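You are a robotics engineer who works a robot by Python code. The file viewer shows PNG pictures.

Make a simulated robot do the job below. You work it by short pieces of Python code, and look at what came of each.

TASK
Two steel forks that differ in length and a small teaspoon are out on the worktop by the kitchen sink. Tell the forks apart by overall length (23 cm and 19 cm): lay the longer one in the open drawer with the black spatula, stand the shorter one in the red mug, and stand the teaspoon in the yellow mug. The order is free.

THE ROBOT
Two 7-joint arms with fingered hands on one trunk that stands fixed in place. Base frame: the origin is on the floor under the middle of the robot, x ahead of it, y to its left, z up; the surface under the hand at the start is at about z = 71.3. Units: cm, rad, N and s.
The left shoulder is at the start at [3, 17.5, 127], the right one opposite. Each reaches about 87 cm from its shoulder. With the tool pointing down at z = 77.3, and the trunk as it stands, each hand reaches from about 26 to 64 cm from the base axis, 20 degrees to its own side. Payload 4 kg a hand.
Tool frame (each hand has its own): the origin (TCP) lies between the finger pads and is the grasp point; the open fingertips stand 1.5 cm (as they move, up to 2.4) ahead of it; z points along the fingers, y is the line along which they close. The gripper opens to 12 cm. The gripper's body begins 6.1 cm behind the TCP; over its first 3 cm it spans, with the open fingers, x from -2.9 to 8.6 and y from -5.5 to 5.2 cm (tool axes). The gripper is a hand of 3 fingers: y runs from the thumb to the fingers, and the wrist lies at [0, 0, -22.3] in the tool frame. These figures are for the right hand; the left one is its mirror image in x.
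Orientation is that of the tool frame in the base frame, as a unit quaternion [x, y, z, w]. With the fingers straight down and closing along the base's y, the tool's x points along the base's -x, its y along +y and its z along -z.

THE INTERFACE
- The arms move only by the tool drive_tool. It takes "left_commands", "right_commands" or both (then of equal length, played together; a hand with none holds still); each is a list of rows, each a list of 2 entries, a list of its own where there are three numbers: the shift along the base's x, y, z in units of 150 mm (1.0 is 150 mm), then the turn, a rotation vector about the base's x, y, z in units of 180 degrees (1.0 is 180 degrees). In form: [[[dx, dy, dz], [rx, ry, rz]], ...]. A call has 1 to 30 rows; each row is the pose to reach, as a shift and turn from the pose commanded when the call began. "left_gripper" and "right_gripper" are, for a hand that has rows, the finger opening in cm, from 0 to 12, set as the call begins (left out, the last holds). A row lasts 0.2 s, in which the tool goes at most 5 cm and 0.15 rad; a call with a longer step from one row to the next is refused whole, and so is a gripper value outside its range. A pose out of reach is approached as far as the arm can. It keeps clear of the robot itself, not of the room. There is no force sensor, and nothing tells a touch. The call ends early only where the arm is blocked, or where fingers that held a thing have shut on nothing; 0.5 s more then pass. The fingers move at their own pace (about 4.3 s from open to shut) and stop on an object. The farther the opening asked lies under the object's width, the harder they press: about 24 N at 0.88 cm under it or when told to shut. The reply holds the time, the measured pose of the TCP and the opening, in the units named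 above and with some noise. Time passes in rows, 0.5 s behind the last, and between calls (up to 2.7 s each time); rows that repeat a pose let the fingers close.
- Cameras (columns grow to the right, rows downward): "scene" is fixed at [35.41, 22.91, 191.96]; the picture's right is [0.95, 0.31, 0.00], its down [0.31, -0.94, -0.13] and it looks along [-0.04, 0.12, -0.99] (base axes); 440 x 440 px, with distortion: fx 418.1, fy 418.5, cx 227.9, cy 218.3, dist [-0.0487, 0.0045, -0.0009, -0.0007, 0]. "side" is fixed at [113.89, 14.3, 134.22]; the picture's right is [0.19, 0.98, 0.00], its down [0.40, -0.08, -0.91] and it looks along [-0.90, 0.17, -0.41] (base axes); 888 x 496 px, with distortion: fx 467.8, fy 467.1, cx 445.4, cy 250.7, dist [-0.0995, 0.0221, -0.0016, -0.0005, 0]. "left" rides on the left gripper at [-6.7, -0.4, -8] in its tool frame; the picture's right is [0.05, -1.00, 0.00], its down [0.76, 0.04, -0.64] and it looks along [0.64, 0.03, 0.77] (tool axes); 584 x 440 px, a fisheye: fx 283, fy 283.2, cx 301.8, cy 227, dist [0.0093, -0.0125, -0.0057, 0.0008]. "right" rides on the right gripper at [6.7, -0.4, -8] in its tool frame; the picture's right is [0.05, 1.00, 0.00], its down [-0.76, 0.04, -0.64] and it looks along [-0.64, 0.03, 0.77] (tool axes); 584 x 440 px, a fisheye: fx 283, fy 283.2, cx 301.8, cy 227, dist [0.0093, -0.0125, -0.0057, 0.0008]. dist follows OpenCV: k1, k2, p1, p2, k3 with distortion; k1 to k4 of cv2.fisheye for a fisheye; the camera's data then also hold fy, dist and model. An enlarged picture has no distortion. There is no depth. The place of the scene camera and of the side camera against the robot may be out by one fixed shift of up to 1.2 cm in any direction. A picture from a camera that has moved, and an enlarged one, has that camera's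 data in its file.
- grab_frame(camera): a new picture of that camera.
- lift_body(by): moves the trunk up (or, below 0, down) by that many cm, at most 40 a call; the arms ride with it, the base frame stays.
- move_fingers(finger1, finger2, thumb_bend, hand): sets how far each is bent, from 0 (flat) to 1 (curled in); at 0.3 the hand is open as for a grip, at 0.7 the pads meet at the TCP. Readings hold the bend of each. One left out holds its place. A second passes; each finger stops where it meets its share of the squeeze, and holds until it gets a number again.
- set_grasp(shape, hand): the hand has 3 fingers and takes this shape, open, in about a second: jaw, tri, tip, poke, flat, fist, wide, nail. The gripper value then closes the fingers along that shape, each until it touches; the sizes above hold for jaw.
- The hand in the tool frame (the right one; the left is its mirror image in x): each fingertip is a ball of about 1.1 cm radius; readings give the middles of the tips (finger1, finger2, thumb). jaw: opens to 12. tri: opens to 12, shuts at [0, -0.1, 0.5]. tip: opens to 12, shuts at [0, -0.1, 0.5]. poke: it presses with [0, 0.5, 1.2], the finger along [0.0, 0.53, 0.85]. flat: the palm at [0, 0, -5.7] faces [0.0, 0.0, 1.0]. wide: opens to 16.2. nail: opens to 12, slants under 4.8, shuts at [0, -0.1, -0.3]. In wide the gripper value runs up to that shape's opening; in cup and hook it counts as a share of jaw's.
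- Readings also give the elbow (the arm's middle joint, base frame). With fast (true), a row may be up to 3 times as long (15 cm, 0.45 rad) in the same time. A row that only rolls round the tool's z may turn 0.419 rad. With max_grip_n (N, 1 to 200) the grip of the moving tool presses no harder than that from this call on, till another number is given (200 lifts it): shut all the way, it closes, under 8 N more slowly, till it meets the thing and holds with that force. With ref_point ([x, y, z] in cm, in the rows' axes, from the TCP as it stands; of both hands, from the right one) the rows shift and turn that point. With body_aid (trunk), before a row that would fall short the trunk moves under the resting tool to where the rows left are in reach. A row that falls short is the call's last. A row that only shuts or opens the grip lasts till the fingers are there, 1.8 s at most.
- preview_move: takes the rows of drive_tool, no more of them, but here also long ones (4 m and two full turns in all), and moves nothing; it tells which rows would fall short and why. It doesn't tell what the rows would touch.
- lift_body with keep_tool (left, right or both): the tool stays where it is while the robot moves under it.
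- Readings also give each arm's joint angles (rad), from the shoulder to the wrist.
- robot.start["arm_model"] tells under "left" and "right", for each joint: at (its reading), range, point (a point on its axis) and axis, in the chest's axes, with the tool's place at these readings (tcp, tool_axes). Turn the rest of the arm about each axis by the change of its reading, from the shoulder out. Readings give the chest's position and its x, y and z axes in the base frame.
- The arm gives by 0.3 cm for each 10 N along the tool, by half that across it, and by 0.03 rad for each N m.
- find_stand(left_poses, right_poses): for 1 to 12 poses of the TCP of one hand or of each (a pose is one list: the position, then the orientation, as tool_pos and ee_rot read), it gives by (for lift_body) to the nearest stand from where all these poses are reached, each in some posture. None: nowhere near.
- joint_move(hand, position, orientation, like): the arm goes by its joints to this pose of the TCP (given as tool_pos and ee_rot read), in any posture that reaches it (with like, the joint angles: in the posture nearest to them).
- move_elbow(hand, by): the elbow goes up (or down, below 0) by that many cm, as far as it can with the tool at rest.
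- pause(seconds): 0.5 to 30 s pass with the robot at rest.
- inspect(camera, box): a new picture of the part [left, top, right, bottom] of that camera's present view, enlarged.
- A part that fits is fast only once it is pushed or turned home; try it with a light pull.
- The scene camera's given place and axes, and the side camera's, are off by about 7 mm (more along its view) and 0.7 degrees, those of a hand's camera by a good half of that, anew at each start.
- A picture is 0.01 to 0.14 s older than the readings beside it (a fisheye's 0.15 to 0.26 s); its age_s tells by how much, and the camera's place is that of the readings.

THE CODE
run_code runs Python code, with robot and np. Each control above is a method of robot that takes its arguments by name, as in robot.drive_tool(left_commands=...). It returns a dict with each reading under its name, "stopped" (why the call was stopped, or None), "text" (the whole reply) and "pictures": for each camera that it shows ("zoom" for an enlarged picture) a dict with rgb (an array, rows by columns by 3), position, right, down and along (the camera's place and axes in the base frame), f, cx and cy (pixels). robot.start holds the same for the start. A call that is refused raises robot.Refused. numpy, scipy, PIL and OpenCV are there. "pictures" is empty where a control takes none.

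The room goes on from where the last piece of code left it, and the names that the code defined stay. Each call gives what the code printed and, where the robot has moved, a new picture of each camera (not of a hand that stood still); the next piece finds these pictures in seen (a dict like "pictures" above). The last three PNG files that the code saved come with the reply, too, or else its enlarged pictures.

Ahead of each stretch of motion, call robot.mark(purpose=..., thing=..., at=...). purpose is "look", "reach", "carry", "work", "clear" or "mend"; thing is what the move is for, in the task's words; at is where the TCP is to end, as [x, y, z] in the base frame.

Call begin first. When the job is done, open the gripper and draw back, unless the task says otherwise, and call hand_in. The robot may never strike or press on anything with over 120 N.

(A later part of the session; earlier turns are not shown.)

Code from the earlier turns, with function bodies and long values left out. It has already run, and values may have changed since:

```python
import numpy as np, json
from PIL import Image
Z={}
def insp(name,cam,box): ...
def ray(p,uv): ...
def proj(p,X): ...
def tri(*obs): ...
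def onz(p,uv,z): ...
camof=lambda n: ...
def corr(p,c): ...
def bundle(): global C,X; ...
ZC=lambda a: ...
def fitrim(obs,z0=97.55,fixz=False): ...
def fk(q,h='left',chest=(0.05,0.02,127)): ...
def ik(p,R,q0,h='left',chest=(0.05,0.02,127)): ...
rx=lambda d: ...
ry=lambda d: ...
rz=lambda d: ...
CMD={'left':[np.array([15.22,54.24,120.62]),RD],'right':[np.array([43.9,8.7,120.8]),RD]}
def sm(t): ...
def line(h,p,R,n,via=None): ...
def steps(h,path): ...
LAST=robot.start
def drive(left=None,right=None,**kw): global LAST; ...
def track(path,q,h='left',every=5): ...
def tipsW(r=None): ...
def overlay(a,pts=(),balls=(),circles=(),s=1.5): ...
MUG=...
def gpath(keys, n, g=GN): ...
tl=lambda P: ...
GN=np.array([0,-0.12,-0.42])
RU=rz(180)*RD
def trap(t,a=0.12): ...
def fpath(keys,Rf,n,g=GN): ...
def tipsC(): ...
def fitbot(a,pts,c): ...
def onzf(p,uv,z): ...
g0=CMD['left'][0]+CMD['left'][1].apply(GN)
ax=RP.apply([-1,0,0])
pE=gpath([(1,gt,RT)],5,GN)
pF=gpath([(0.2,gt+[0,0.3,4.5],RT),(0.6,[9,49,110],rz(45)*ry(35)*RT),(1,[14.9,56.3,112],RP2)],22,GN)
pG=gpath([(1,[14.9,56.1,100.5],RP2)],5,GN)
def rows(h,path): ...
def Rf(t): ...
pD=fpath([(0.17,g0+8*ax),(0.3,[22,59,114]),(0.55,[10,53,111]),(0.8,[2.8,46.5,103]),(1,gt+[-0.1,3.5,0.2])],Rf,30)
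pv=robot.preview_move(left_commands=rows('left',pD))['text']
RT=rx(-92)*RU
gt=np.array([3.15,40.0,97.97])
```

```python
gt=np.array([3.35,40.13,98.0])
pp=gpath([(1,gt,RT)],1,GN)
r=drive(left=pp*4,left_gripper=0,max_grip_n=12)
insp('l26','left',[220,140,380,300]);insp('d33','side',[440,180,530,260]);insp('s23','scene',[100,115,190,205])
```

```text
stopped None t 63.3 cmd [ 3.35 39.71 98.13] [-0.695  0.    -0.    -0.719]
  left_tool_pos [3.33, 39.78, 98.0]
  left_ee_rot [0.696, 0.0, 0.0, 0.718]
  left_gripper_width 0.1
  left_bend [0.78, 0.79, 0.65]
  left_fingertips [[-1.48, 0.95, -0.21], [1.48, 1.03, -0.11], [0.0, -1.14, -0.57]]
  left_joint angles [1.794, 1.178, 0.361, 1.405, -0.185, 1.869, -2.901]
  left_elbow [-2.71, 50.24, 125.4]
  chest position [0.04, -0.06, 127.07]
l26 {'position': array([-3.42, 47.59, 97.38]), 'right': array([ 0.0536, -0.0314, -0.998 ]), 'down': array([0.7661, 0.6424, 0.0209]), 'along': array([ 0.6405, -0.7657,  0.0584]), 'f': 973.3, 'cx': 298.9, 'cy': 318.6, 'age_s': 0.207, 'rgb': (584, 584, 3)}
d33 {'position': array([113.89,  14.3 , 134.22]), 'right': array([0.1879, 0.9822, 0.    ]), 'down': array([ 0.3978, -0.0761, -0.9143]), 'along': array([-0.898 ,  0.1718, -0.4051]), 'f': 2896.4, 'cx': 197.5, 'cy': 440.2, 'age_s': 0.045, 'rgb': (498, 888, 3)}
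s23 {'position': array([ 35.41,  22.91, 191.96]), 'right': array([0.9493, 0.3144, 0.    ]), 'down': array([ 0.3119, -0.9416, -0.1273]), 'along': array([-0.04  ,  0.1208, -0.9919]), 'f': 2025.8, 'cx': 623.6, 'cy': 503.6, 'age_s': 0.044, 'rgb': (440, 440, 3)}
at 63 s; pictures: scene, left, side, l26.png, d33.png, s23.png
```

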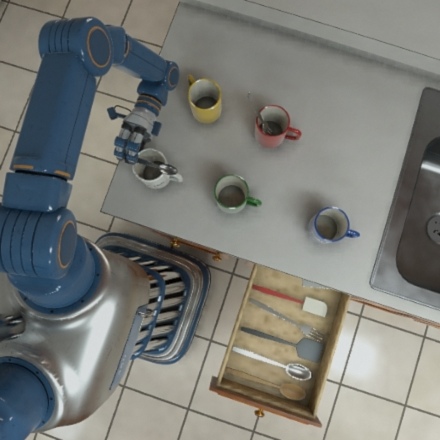

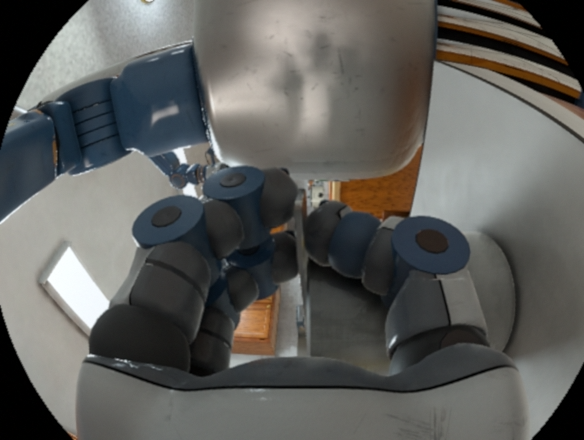

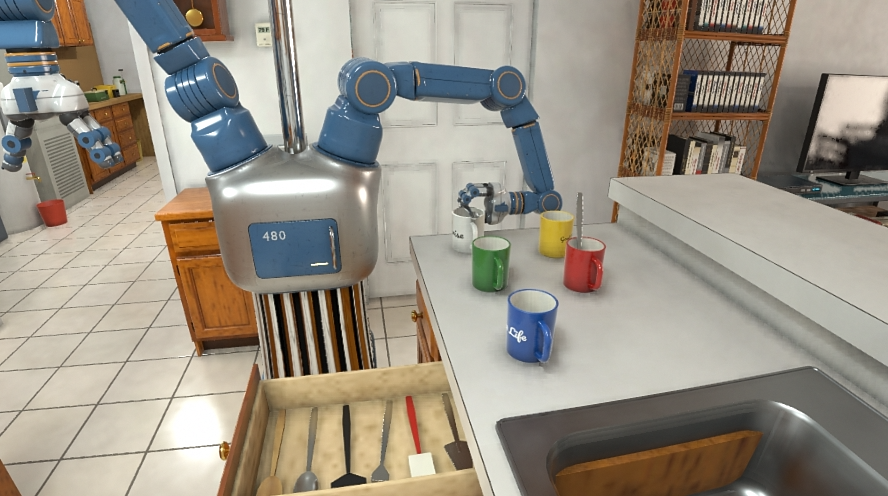

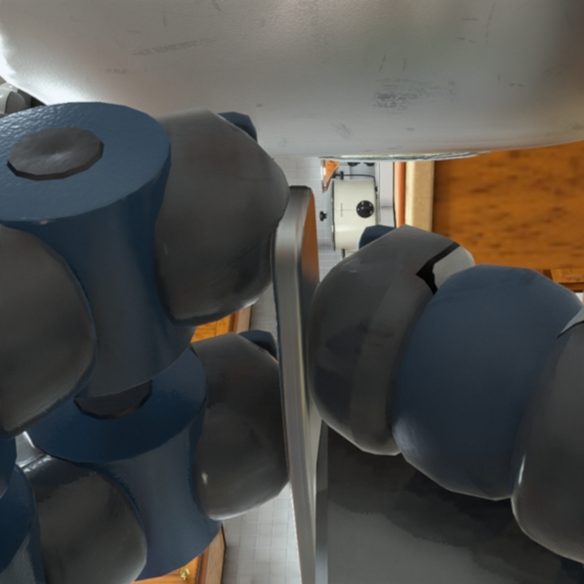

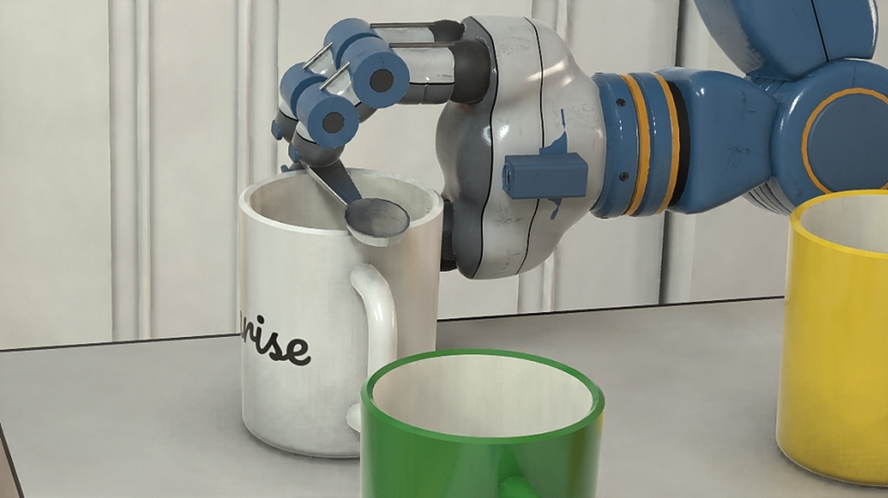

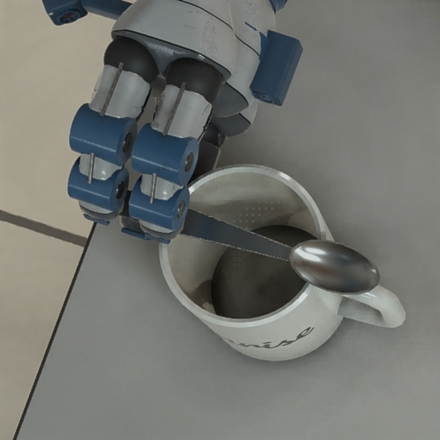

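```python
robot.mark(purpose='carry',thing='the teaspoon',at=[15.3,56.3,100.3])
g1=gt+[-0.3,0,3.5]
r=drive(left=gpath([(1,g1,rx(-90)*RU)],4,GN))
insp('l27','left',[220,140,380,300]);insp('d34','side',[440,165,530,245]);insp('s24','scene',[100,115,190,205])
```

```text
stopped None t 64.4 cmd [  3.05  39.71 101.62] [-0.707  0.    -0.    -0.707]
  left_tool_pos [3.0, 39.74, 101.55]
  left_ee_rot [0.707, -0.001, -0.001, 0.707]
  left_gripper_width 0.05
  left_bend [0.78, 0.78, 0.65]
  left_fingertips [[-1.56, 1.02, -0.12], [1.55, 0.89, -0.08], [0.01, -1.14, -0.48]]
  left_joint angles [1.822, 1.059, 0.377, 1.52, -0.173, 1.845, -2.897]
  left_elbow [-3.18, 50.16, 129.47]
  chest position [0.04, -0.06, 127.07]
l27 {'position': array([ -3.72,  47.74, 101.26]), 'right': array([ 5.330e-02,  8.000e-04, -9.986e-01]), 'down': array([0.766 , 0.6415, 0.0414]), 'along': array([ 0.6406, -0.7671,  0.0336]), 'f': 973.3, 'cx': 298.9, 'cy': 318.6, 'age_s': 0.193, 'rgb': (584, 584, 3)}
d34 {'position': array([113.89,  14.3 , 134.22]), 'right': array([0.1879, 0.9822, 0.    ]), 'down': array([ 0.3978, -0.0761, -0.9143]), 'along': array([-0.898 ,  0.1718, -0.4051]), 'f': 2893.2, 'cx': 197.5, 'cy': 533.5, 'age_s': 0.031, 'rgb': (498, 888, 3)}
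s24 {'position': array([ 35.41,  22.91, 191.96]), 'right': array([0.9493, 0.3144, 0.    ]), 'down': array([ 0.3119, -0.9416, -0.1273]), 'along': array([-0.04  ,  0.1208, -0.9919]), 'f': 2025.8, 'cx': 623.6, 'cy': 503.6, 'age_s': 0.031, 'rgb': (440, 440, 3)}
at 64 s; pictures: scene, left, side, l27.png, d34.png, s24.png
```

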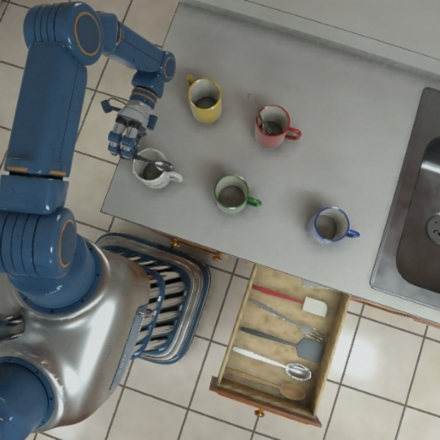

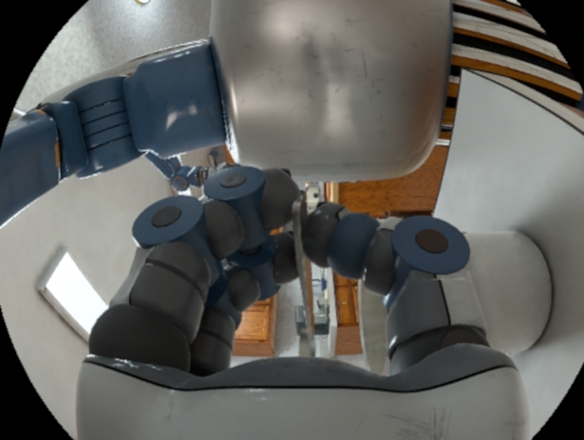

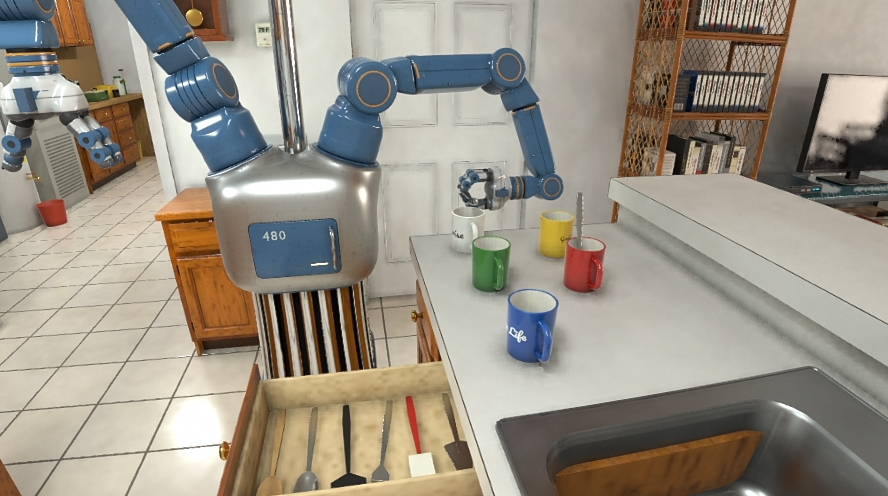

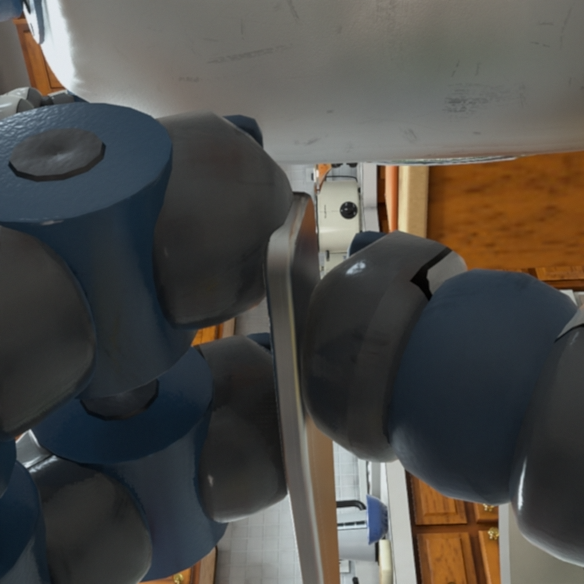

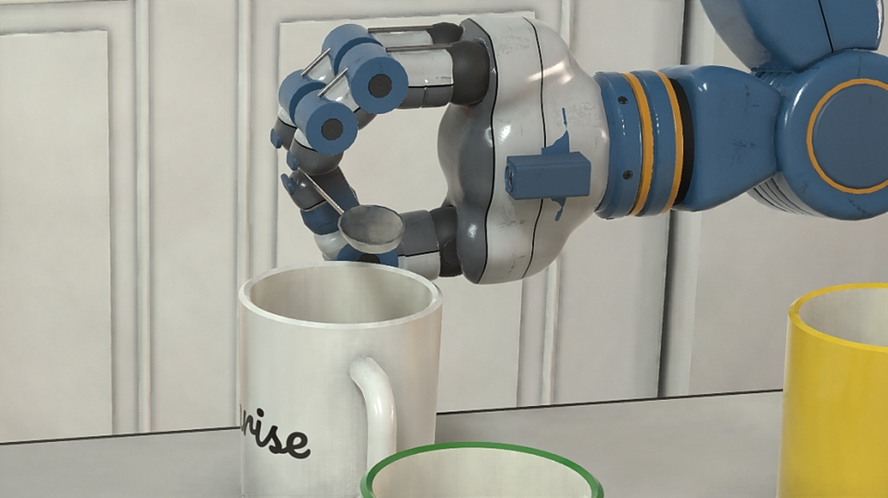

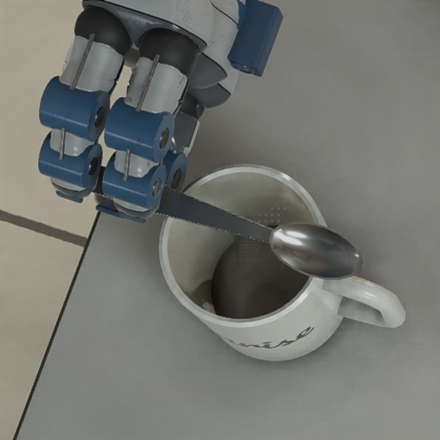

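```python
t1=tri((ZC('s24'),(357,261)),(ZC('d34'),(380,242)));print(t1)
TIP=tl(t1[0]);print(TIP)
gp=np.array([14.95,56.7,111.5])
R0=CMD['left'][1]
def Rf(t):
    s=trap(t,0.17);return rz(90*s)*rx(4*s)*ry(73*s)*rx(-90-13*s**2)*RU
pF=fpath([(0.3,[4.5,42,107]),(1,gp)],Rf,19);print(steps('left',pF))
q=track(pF,np.array(LAST['left_joint angles']),every=3)
tips=np.array([p+R.apply(TIP) for p,R in pF]);print(tips[::2].round(1).tolist())
pv=robot.preview_move(left_commands=rows('left',pF))['text'];print(pv)
if 'every row is in reach' in pv and tips[:,2].min()>99.3 and steps('left',pF)[1]<0.15:
    r=drive(left=pF)
    insp('l28','left',[200,140,400,370]);insp('d35','side',[500,130,620,265]);insp('s25','scene',[155,50,245,140])
```

```text
(array([ 14.66,  40.1 , 101.81]), [0.16, 0.16])
[11.61  0.19 -0.39]
(np.float64(1.99), 0.149)
2 [  3.6  40.4 104.2] [ 1.86  0.98  0.36  1.57 -0.04  1.84 -2.79] 0.0 elbow [ -4.  50. 132.] wrist [  1.  62. 104.]
5 [  4.8  41.8 107.3] [ 1.93  0.88  0.29  1.63  0.21  1.83 -2.58] 0.0 elbow [ -6.  49. 135.] wrist [ -5.  62. 107.]
8 [  7.1  44.9 108.8] [ 1.97  0.84  0.23  1.66  0.49  1.82 -2.33] 0.0 elbow [ -7.  48. 137.] wrist [ -8.  61. 109.]
11 [ 10.4  49.5 110.1] [ 1.99  0.8   0.2   1.73  0.82  1.76 -2.07] 0.0 elbow [ -7.  47. 138.] wrist [-10.  59. 110.]
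14 [ 13.4  54.  111. ] [ 2.    0.74  0.2   1.88  1.17  1.63 -1.87] 0.0 elbow [ -7.  47. 140.] wrist [ -9.  56. 111.]
17 [ 15.2  56.7 111.5] [ 2.01  0.68  0.23  2.05  1.47  1.53 -1.8 ] 0.0 elbow [ -6.  46. 142.] wrist [ -7.  52. 111.]
18 [ 15.3  56.9 111.5] [ 2.01  0.68  0.24  2.07  1.5   1.52 -1.8 ] 0.0 elbow [ -6.  46. 142.] wrist [ -6.  52. 112.]
[[14.7, 40.4, 102.0], [15.0, 42.4, 103.1], [14.9, 45.4, 103.6], [14.3, 48.4, 103.1], [13.9, 51.8, 102.4], [13.7, 55.2, 101.8], [13.7, 57.9, 101.3], [13.7, 59.6, 100.9], [13.9, 60.2, 100.6], [14.1, 60.4, 100.5]]
every row is in reach
left fingertips at the last pose, as now bent (base frame): [[15.1, 57.4, 113.2], [14.9, 58.1, 110.3], [15.1, 55.8, 111.2]]
stopped None t 68.6 cmd [ 15.34  56.9  111.53] [-0.031 -0.707 -0.182 -0.682]
  left_tool_pos [15.33, 56.94, 111.32]
  left_ee_rot [0.03, 0.707, 0.18, 0.683]
  left_gripper_width 0.05
  left_bend [0.78, 0.78, 0.65]
  left_fingertips [[-1.55, 0.96, -0.08], [1.55, 0.89, -0.08], [0.01, -1.14, -0.48]]
  left_joint angles [1.951, 0.674, 0.164, 2.063, 1.513, 1.562, -1.798]
  left_elbow [-5.3, 46.33, 141.82]
  chest position [0.03, -0.04, 126.98]
l28 {'position': array([  8.11,  52.76, 117.98]), 'right': array([ 0.1987, -0.9157, -0.3493]), 'down': array([-0.6862,  0.1245, -0.7167]), 'along': array([ 0.6998,  0.3821, -0.6036]), 'f': 640.1, 'cx': 297.0, 'cy': 212.3, 'age_s': 0.205, 'rgb': (584, 584, 3)}
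d35 {'position': array([113.89,  14.3 , 134.22]), 'right': array([0.1879, 0.9822, 0.    ]), 'down': array([ 0.3978, -0.0761, -0.9143]), 'along': array([-0.898 ,  0.1718, -0.4051]), 'f': 1692.1, 'cx': 22.7, 'cy': 445.3, 'age_s': 0.043, 'rgb': (498, 888, 3)}
s25 {'position': array([ 35.41,  22.91, 191.96]), 'right': array([0.9493, 0.3144, 0.    ]), 'down': array([ 0.3119, -0.9416, -0.1273]), 'along': array([-0.04  ,  0.1208, -0.9919]), 'f': 2018.3, 'cx': 355.4, 'cy': 818.0, 'age_s': 0.043, 'rgb': (440, 440, 3)}
at 69 s; pictures: scene, left, side, l28.png, d35.png, s25.png
```

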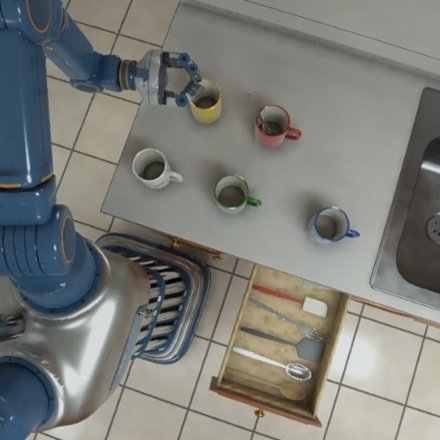

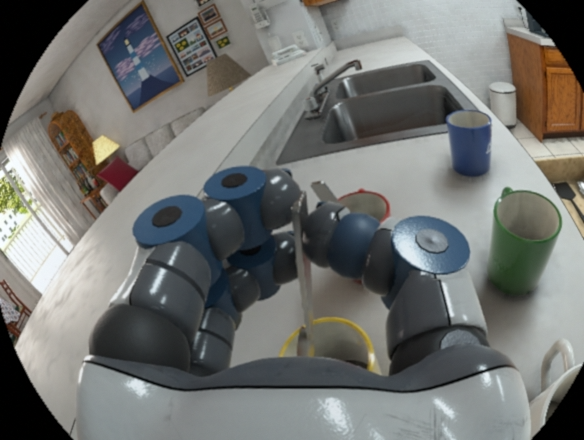

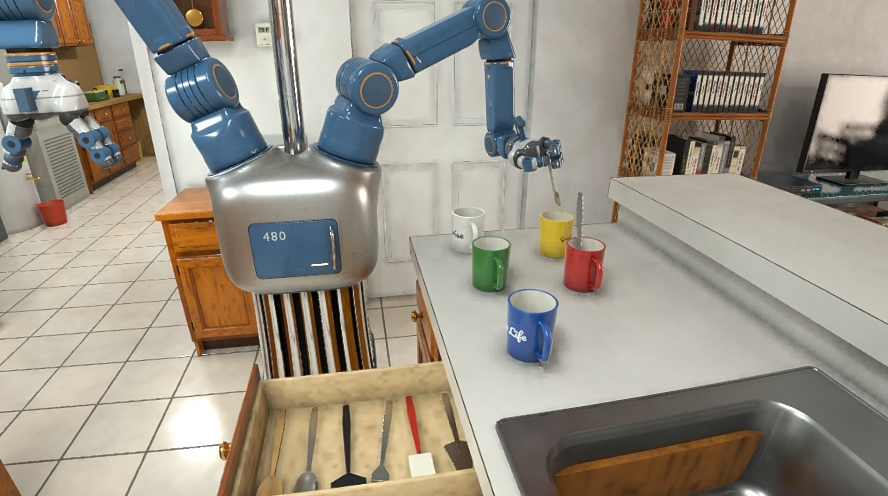

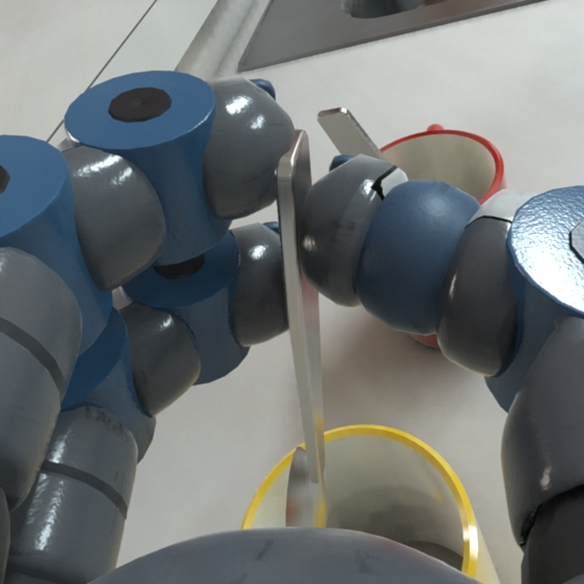

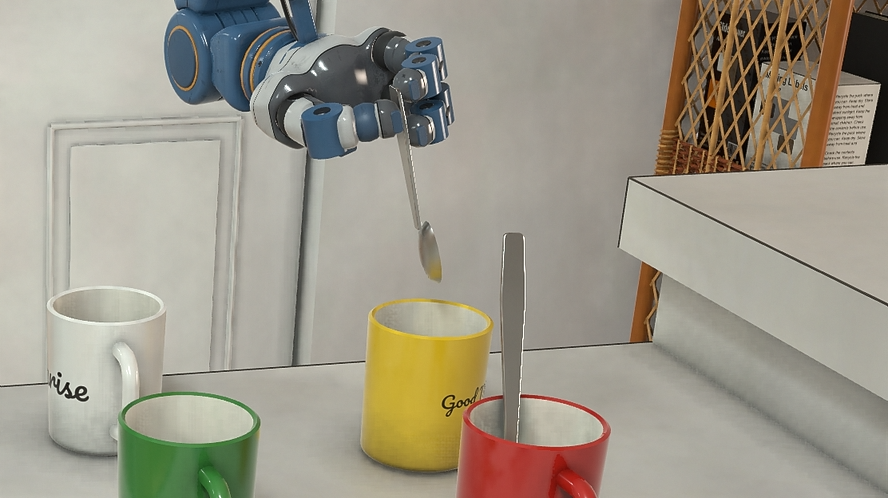

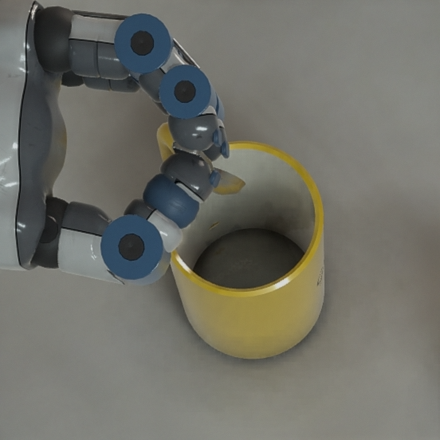

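```python
nk=tri((ZC('l28'),(318,480)),(ZC('d35'),(418,229)));print('neck',nk)
print('bowl edge',tri((ZC('s25'),(244,184)),(ZC('d35'),(441,268))))
o,dd=ray(ZC('d35'),(440,281))
for xx in (14,14.5,15):print((o+dd*(xx-o[0])/dd[0]).round(2))
print('end',tri((ZC('l28'),(292,150)),(ZC('d35'),(396,87))))
```

```text
neck (array([ 14.44,  59.17, 103.73]), [0.11, 0.11])
bowl edge (array([ 15.21,  60.56, 101.21]), [0.01, 0.01])
[14.   61.16 99.91]
[ 14.5   60.93 100.09]
[ 15.    60.69 100.26]
end (array([ 15.16,  56.43, 113.12]), [0.07, 0.07])
at 69 s; pictures: none, as the robot has not moved
```

```python
RP2=CMD['left'][1];gf=gp+[0.3,-0.65,-11.33]
pp=gpath([(0.5,(gp+gf)/2+[0.1,0.25,0],RP2),(1,gf,RP2)],8,GN)
robot.mark(purpose='carry',thing='the teaspoon',at=pp[-1][0].round(1).tolist())
r=drive(left=pp)
insp('l29','left',[200,140,400,370]);insp('d36','side',[510,175,610,265]);insp('s26','scene',[155,50,245,140])
```

```text
stopped None t 70.7 cmd [ 15.64  56.25 100.2 ] [-0.031 -0.707 -0.182 -0.682]
  left_tool_pos [15.69, 56.19, 100.28]
  left_ee_rot [0.031, 0.708, 0.182, 0.682]
  left_gripper_width 0.05
  left_bend [0.79, 0.78, 0.65]
  left_fingertips [[-1.58, 0.93, -0.16], [1.37, 0.9, -0.03], [0.01, -1.14, -0.48]]
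  left_joint angles [1.904, 1.005, 0.143, 1.861, 1.51, 1.538, -1.929]
  left_elbow [-6.27, 49.45, 131.1]
  chest position [-0.0, 0.01, 127.02]
l29 {'position': array([  8.33,  51.97, 106.63]), 'right': array([ 0.2024, -0.9147, -0.3499]), 'down': array([-0.6895,  0.1206, -0.7142]), 'along': array([ 0.6954,  0.3858, -0.6063]), 'f': 640.1, 'cx': 297.0, 'cy': 212.3, 'age_s': 0.194, 'rgb': (584, 584, 3)}
d36 {'position': array([113.89,  14.3 , 134.22]), 'right': array([0.1879, 0.9822, 0.    ]), 'down': array([ 0.3978, -0.0761, -0.9143]), 'along': array([-0.898 ,  0.1718, -0.4051]), 'f': 2548.8, 'cx': -187.8, 'cy': 418.5, 'age_s': 0.032, 'rgb': (498, 888, 3)}
s26 {'position': array([ 35.41,  22.91, 191.96]), 'right': array([0.9493, 0.3144, 0.    ]), 'down': array([ 0.3119, -0.9416, -0.1273]), 'along': array([-0.04  ,  0.1208, -0.9919]), 'f': 2018.3, 'cx': 355.4, 'cy': 818.0, 'age_s': 0.032, 'rgb': (440, 440, 3)}
at 71 s; pictures: scene, left, side, l29.png, d36.png, s26.png
```

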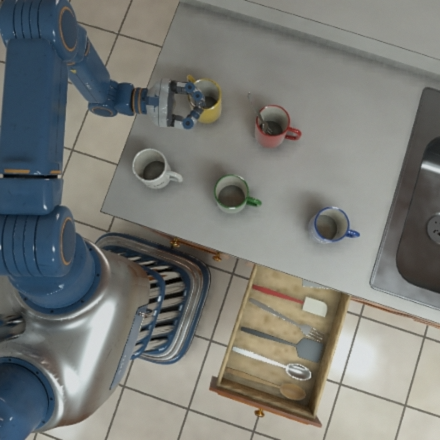

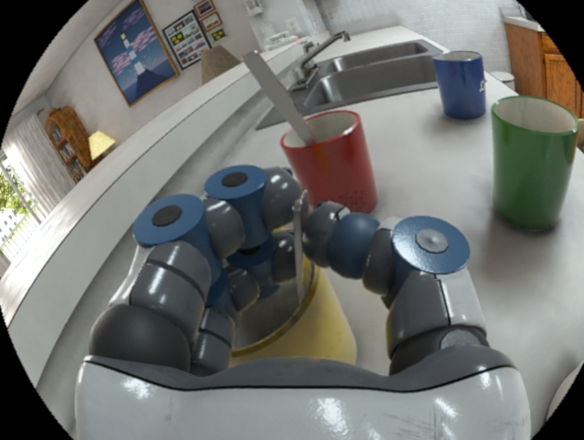

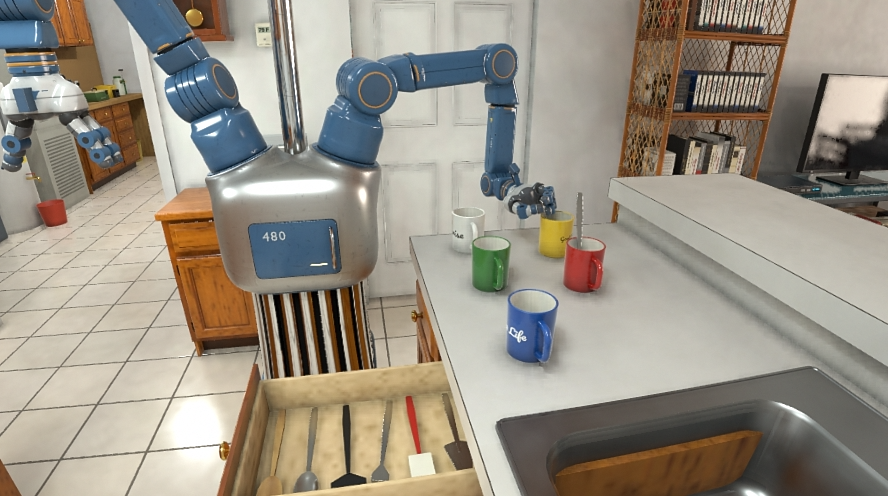

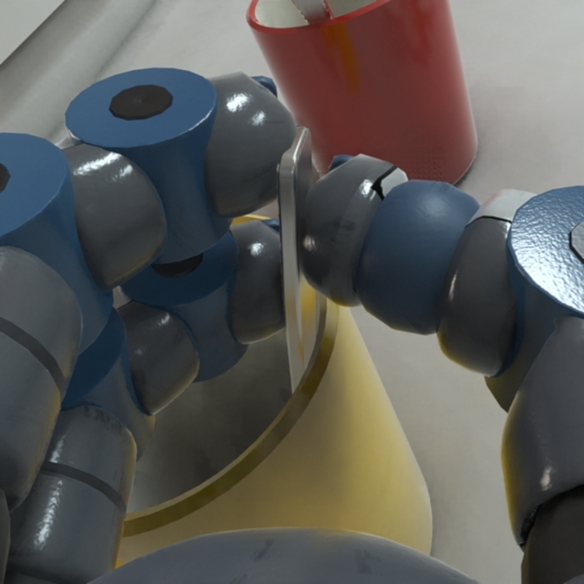

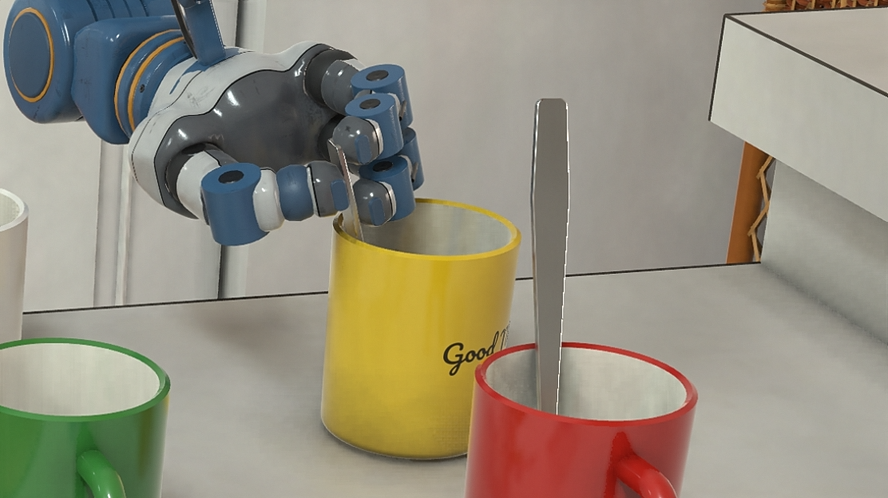

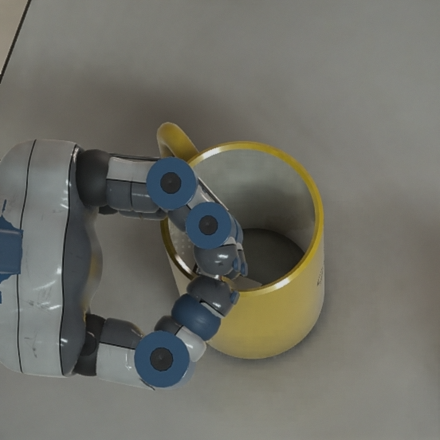

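```python
robot.mark(purpose='clear',thing='the teaspoon',at=[13,53,113])
r=drive(left=[tuple(CMD['left'])],left_gripper=3.5)
insp('d37','side',[510,175,610,265]);insp('s27','scene',[155,50,245,140])
```

```text
stopped None t 72.2 cmd [ 15.64  56.25 100.2 ] [-0.031 -0.707 -0.182 -0.682]
  left_tool_pos [15.63, 56.22, 100.25]
  left_ee_rot [0.031, 0.708, 0.182, 0.682]
  left_gripper_width 3.54
  left_bend [0.64, 0.63, 0.51]
  left_fingertips [[-1.49, 2.77, -0.3], [1.58, 2.73, -0.3], [0.02, -2.98, -0.49]]
  left_joint angles [1.904, 1.007, 0.143, 1.859, 1.508, 1.538, -1.93]
  left_elbow [-6.74, 49.57, 130.89]
  chest position [0.02, 0.05, 127.01]
d37 {'position': array([113.89,  14.3 , 134.22]), 'right': array([0.1879, 0.9822, 0.    ]), 'down': array([ 0.3978, -0.0761, -0.9143]), 'along': array([-0.898 ,  0.1718, -0.4051]), 'f': 2548.8, 'cx': -187.8, 'cy': 418.5, 'age_s': 0.053, 'rgb': (498, 888, 3)}
s27 {'position': array([ 35.41,  22.91, 191.96]), 'right': array([0.9493, 0.3144, 0.    ]), 'down': array([ 0.3119, -0.9416, -0.1273]), 'along': array([-0.04  ,  0.1208, -0.9919]), 'f': 2018.3, 'cx': 355.4, 'cy': 818.0, 'age_s': 0.053, 'rgb': (440, 440, 3)}
at 72 s; pictures: scene, left, side, d37.png, s27.png
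```

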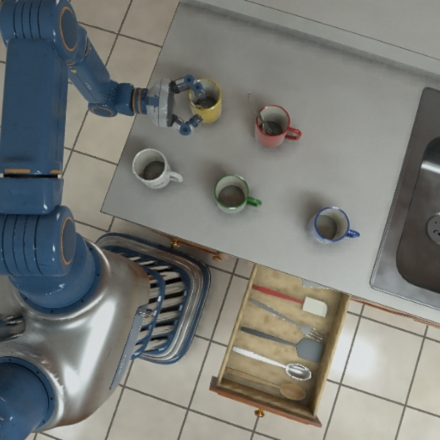

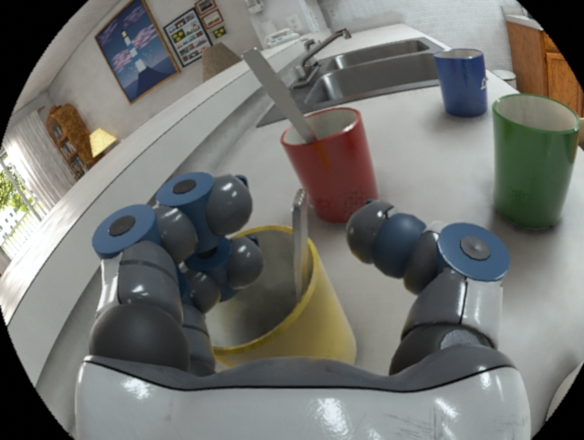

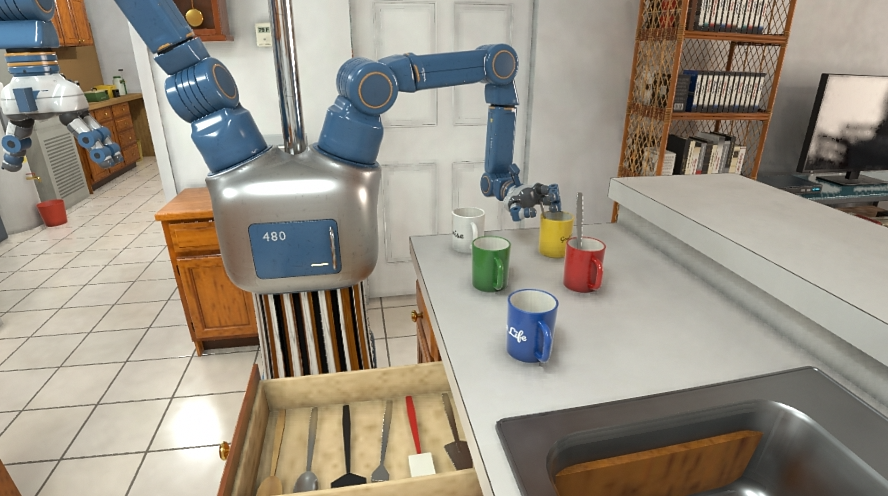

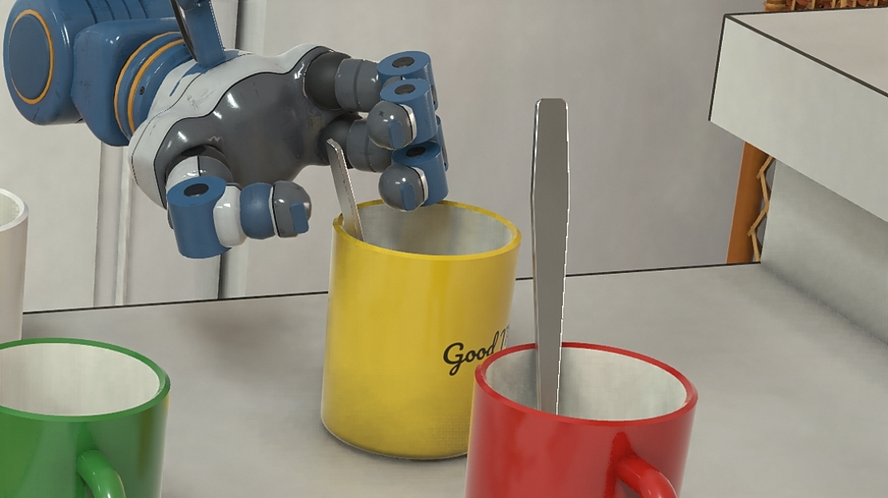

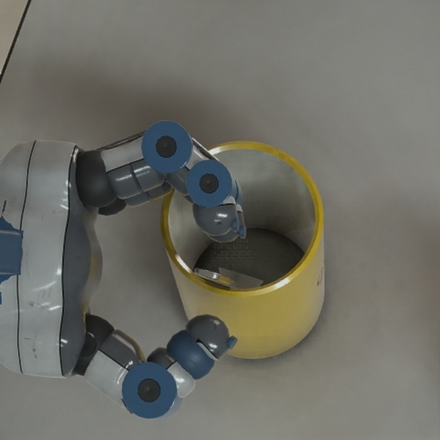

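```python
ax=RP2.apply([-1,0,0])
pp=gpath([(0.4,gf+7*ax+[-1,0,0],RP2),(1,[8,53,118],RP2)],13,GN)
pv=robot.preview_move(left_commands=rows('left',pp))['text'];print(pv)
if 'every row is in reach' in pv:
    robot.mark(purpose='clear',thing='the teaspoon',at=pp[-1][0].round(1).tolist())
    r=drive(left=pp,left_gripper=12)
insp('d38','side',[430,170,640,370]);insp('s28','scene',[175,55,305,165]);insp('s29','scene',[205,250,365,430])
```

```text
every row is in reach
left fingertips at the last pose, as now bent (base frame): [[7.6, 55.3, 120.3], [7.4, 56.2, 117.4], [8.5, 50.3, 117.1]]
stopped None t 75.3 cmd [  8.39  53.2  118.03] [-0.031 -0.707 -0.182 -0.682]
  left_tool_pos [8.38, 53.24, 118.16]
  left_ee_rot [0.029, 0.708, 0.183, 0.682]
  left_gripper_width 11.87
  left_bend [0.31, 0.3, 0.28]
  left_fingertips [[-1.45, 7.01, 0.48], [1.55, 6.99, 0.51], [0.03, -7.21, 0.29]]
  left_joint angles [2.042, 0.478, 0.002, 2.182, 1.368, 1.754, -1.744]
  left_elbow [-5.48, 42.35, 147.59]
  chest position [0.01, 0.05, 126.98]
d38 {'position': array([113.89,  14.3 , 134.22]), 'right': array([0.1879, 0.9822, 0.    ]), 'down': array([ 0.3978, -0.0761, -0.9143]), 'along': array([-0.898 ,  0.1718, -0.4051]), 'f': 1137.4, 'cx': 220.1, 'cy': 199.9, 'age_s': 0.045, 'rgb': (498, 888, 3)}
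s28 {'position': array([ 35.41,  22.91, 191.96]), 'right': array([0.9493, 0.3144, 0.    ]), 'down': array([ 0.3119, -0.9416, -0.1273]), 'along': array([-0.04  ,  0.1208, -0.9919]), 'f': 1403.9, 'cx': 178.7, 'cy': 585.4, 'age_s': 0.045, 'rgb': (440, 440, 3)}
s29 {'position': array([ 35.41,  22.91, 191.96]), 'right': array([0.9493, 0.3144, 0.    ]), 'down': array([ 0.3119, -0.9416, -0.1273]), 'along': array([-0.04  ,  0.1208, -0.9919]), 'f': 999.2, 'cx': 80.4, 'cy': -75.8, 'age_s': 0.045, 'rgb': (440, 440, 3)}
at 75 s; pictures: scene, left, side, d38.png, s28.png, s29.png
```

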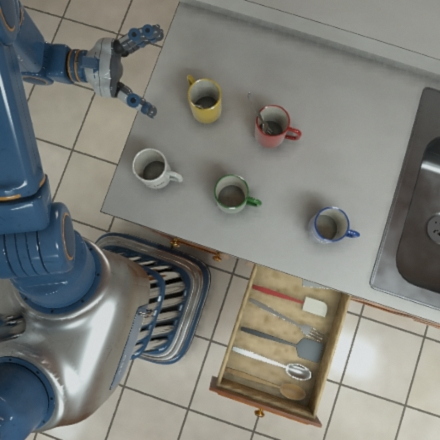

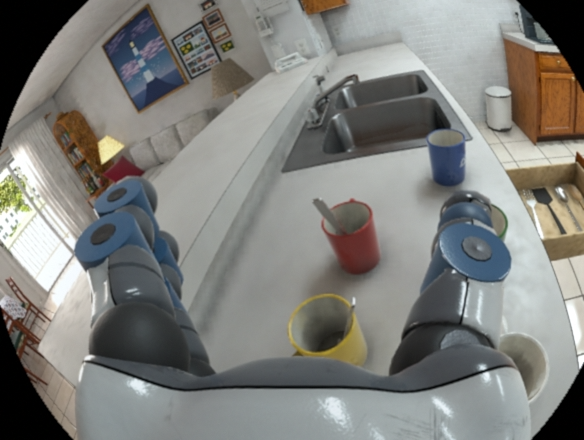

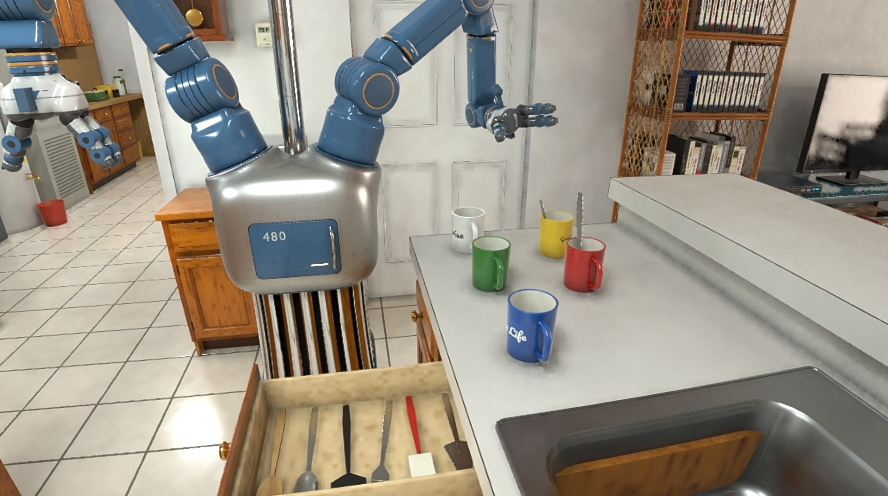

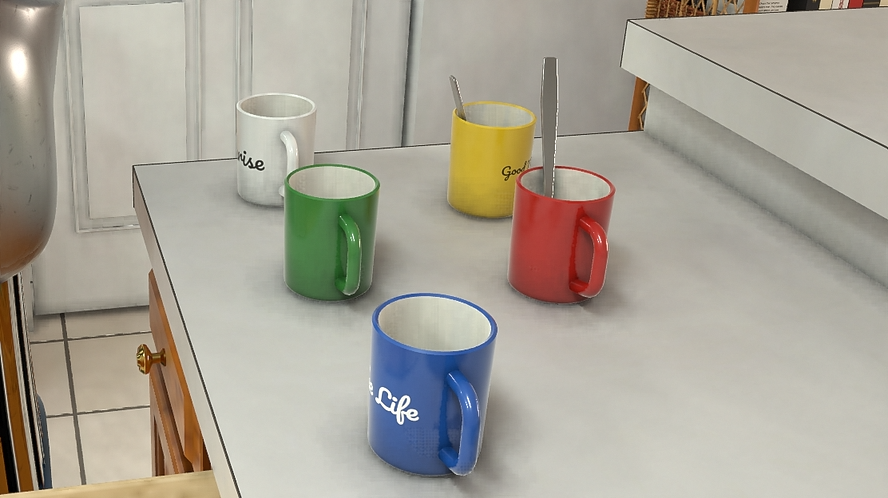

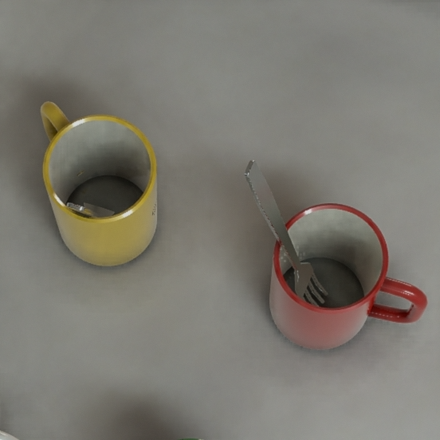

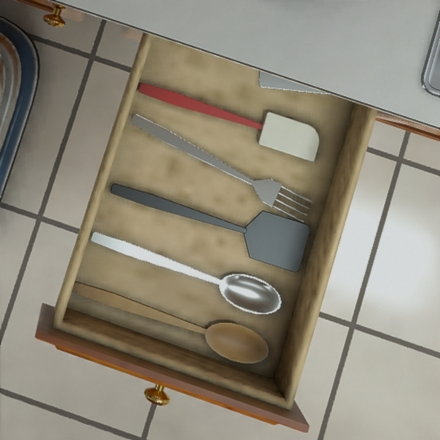

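Request:
hand_in()

```text
Handed in.
```

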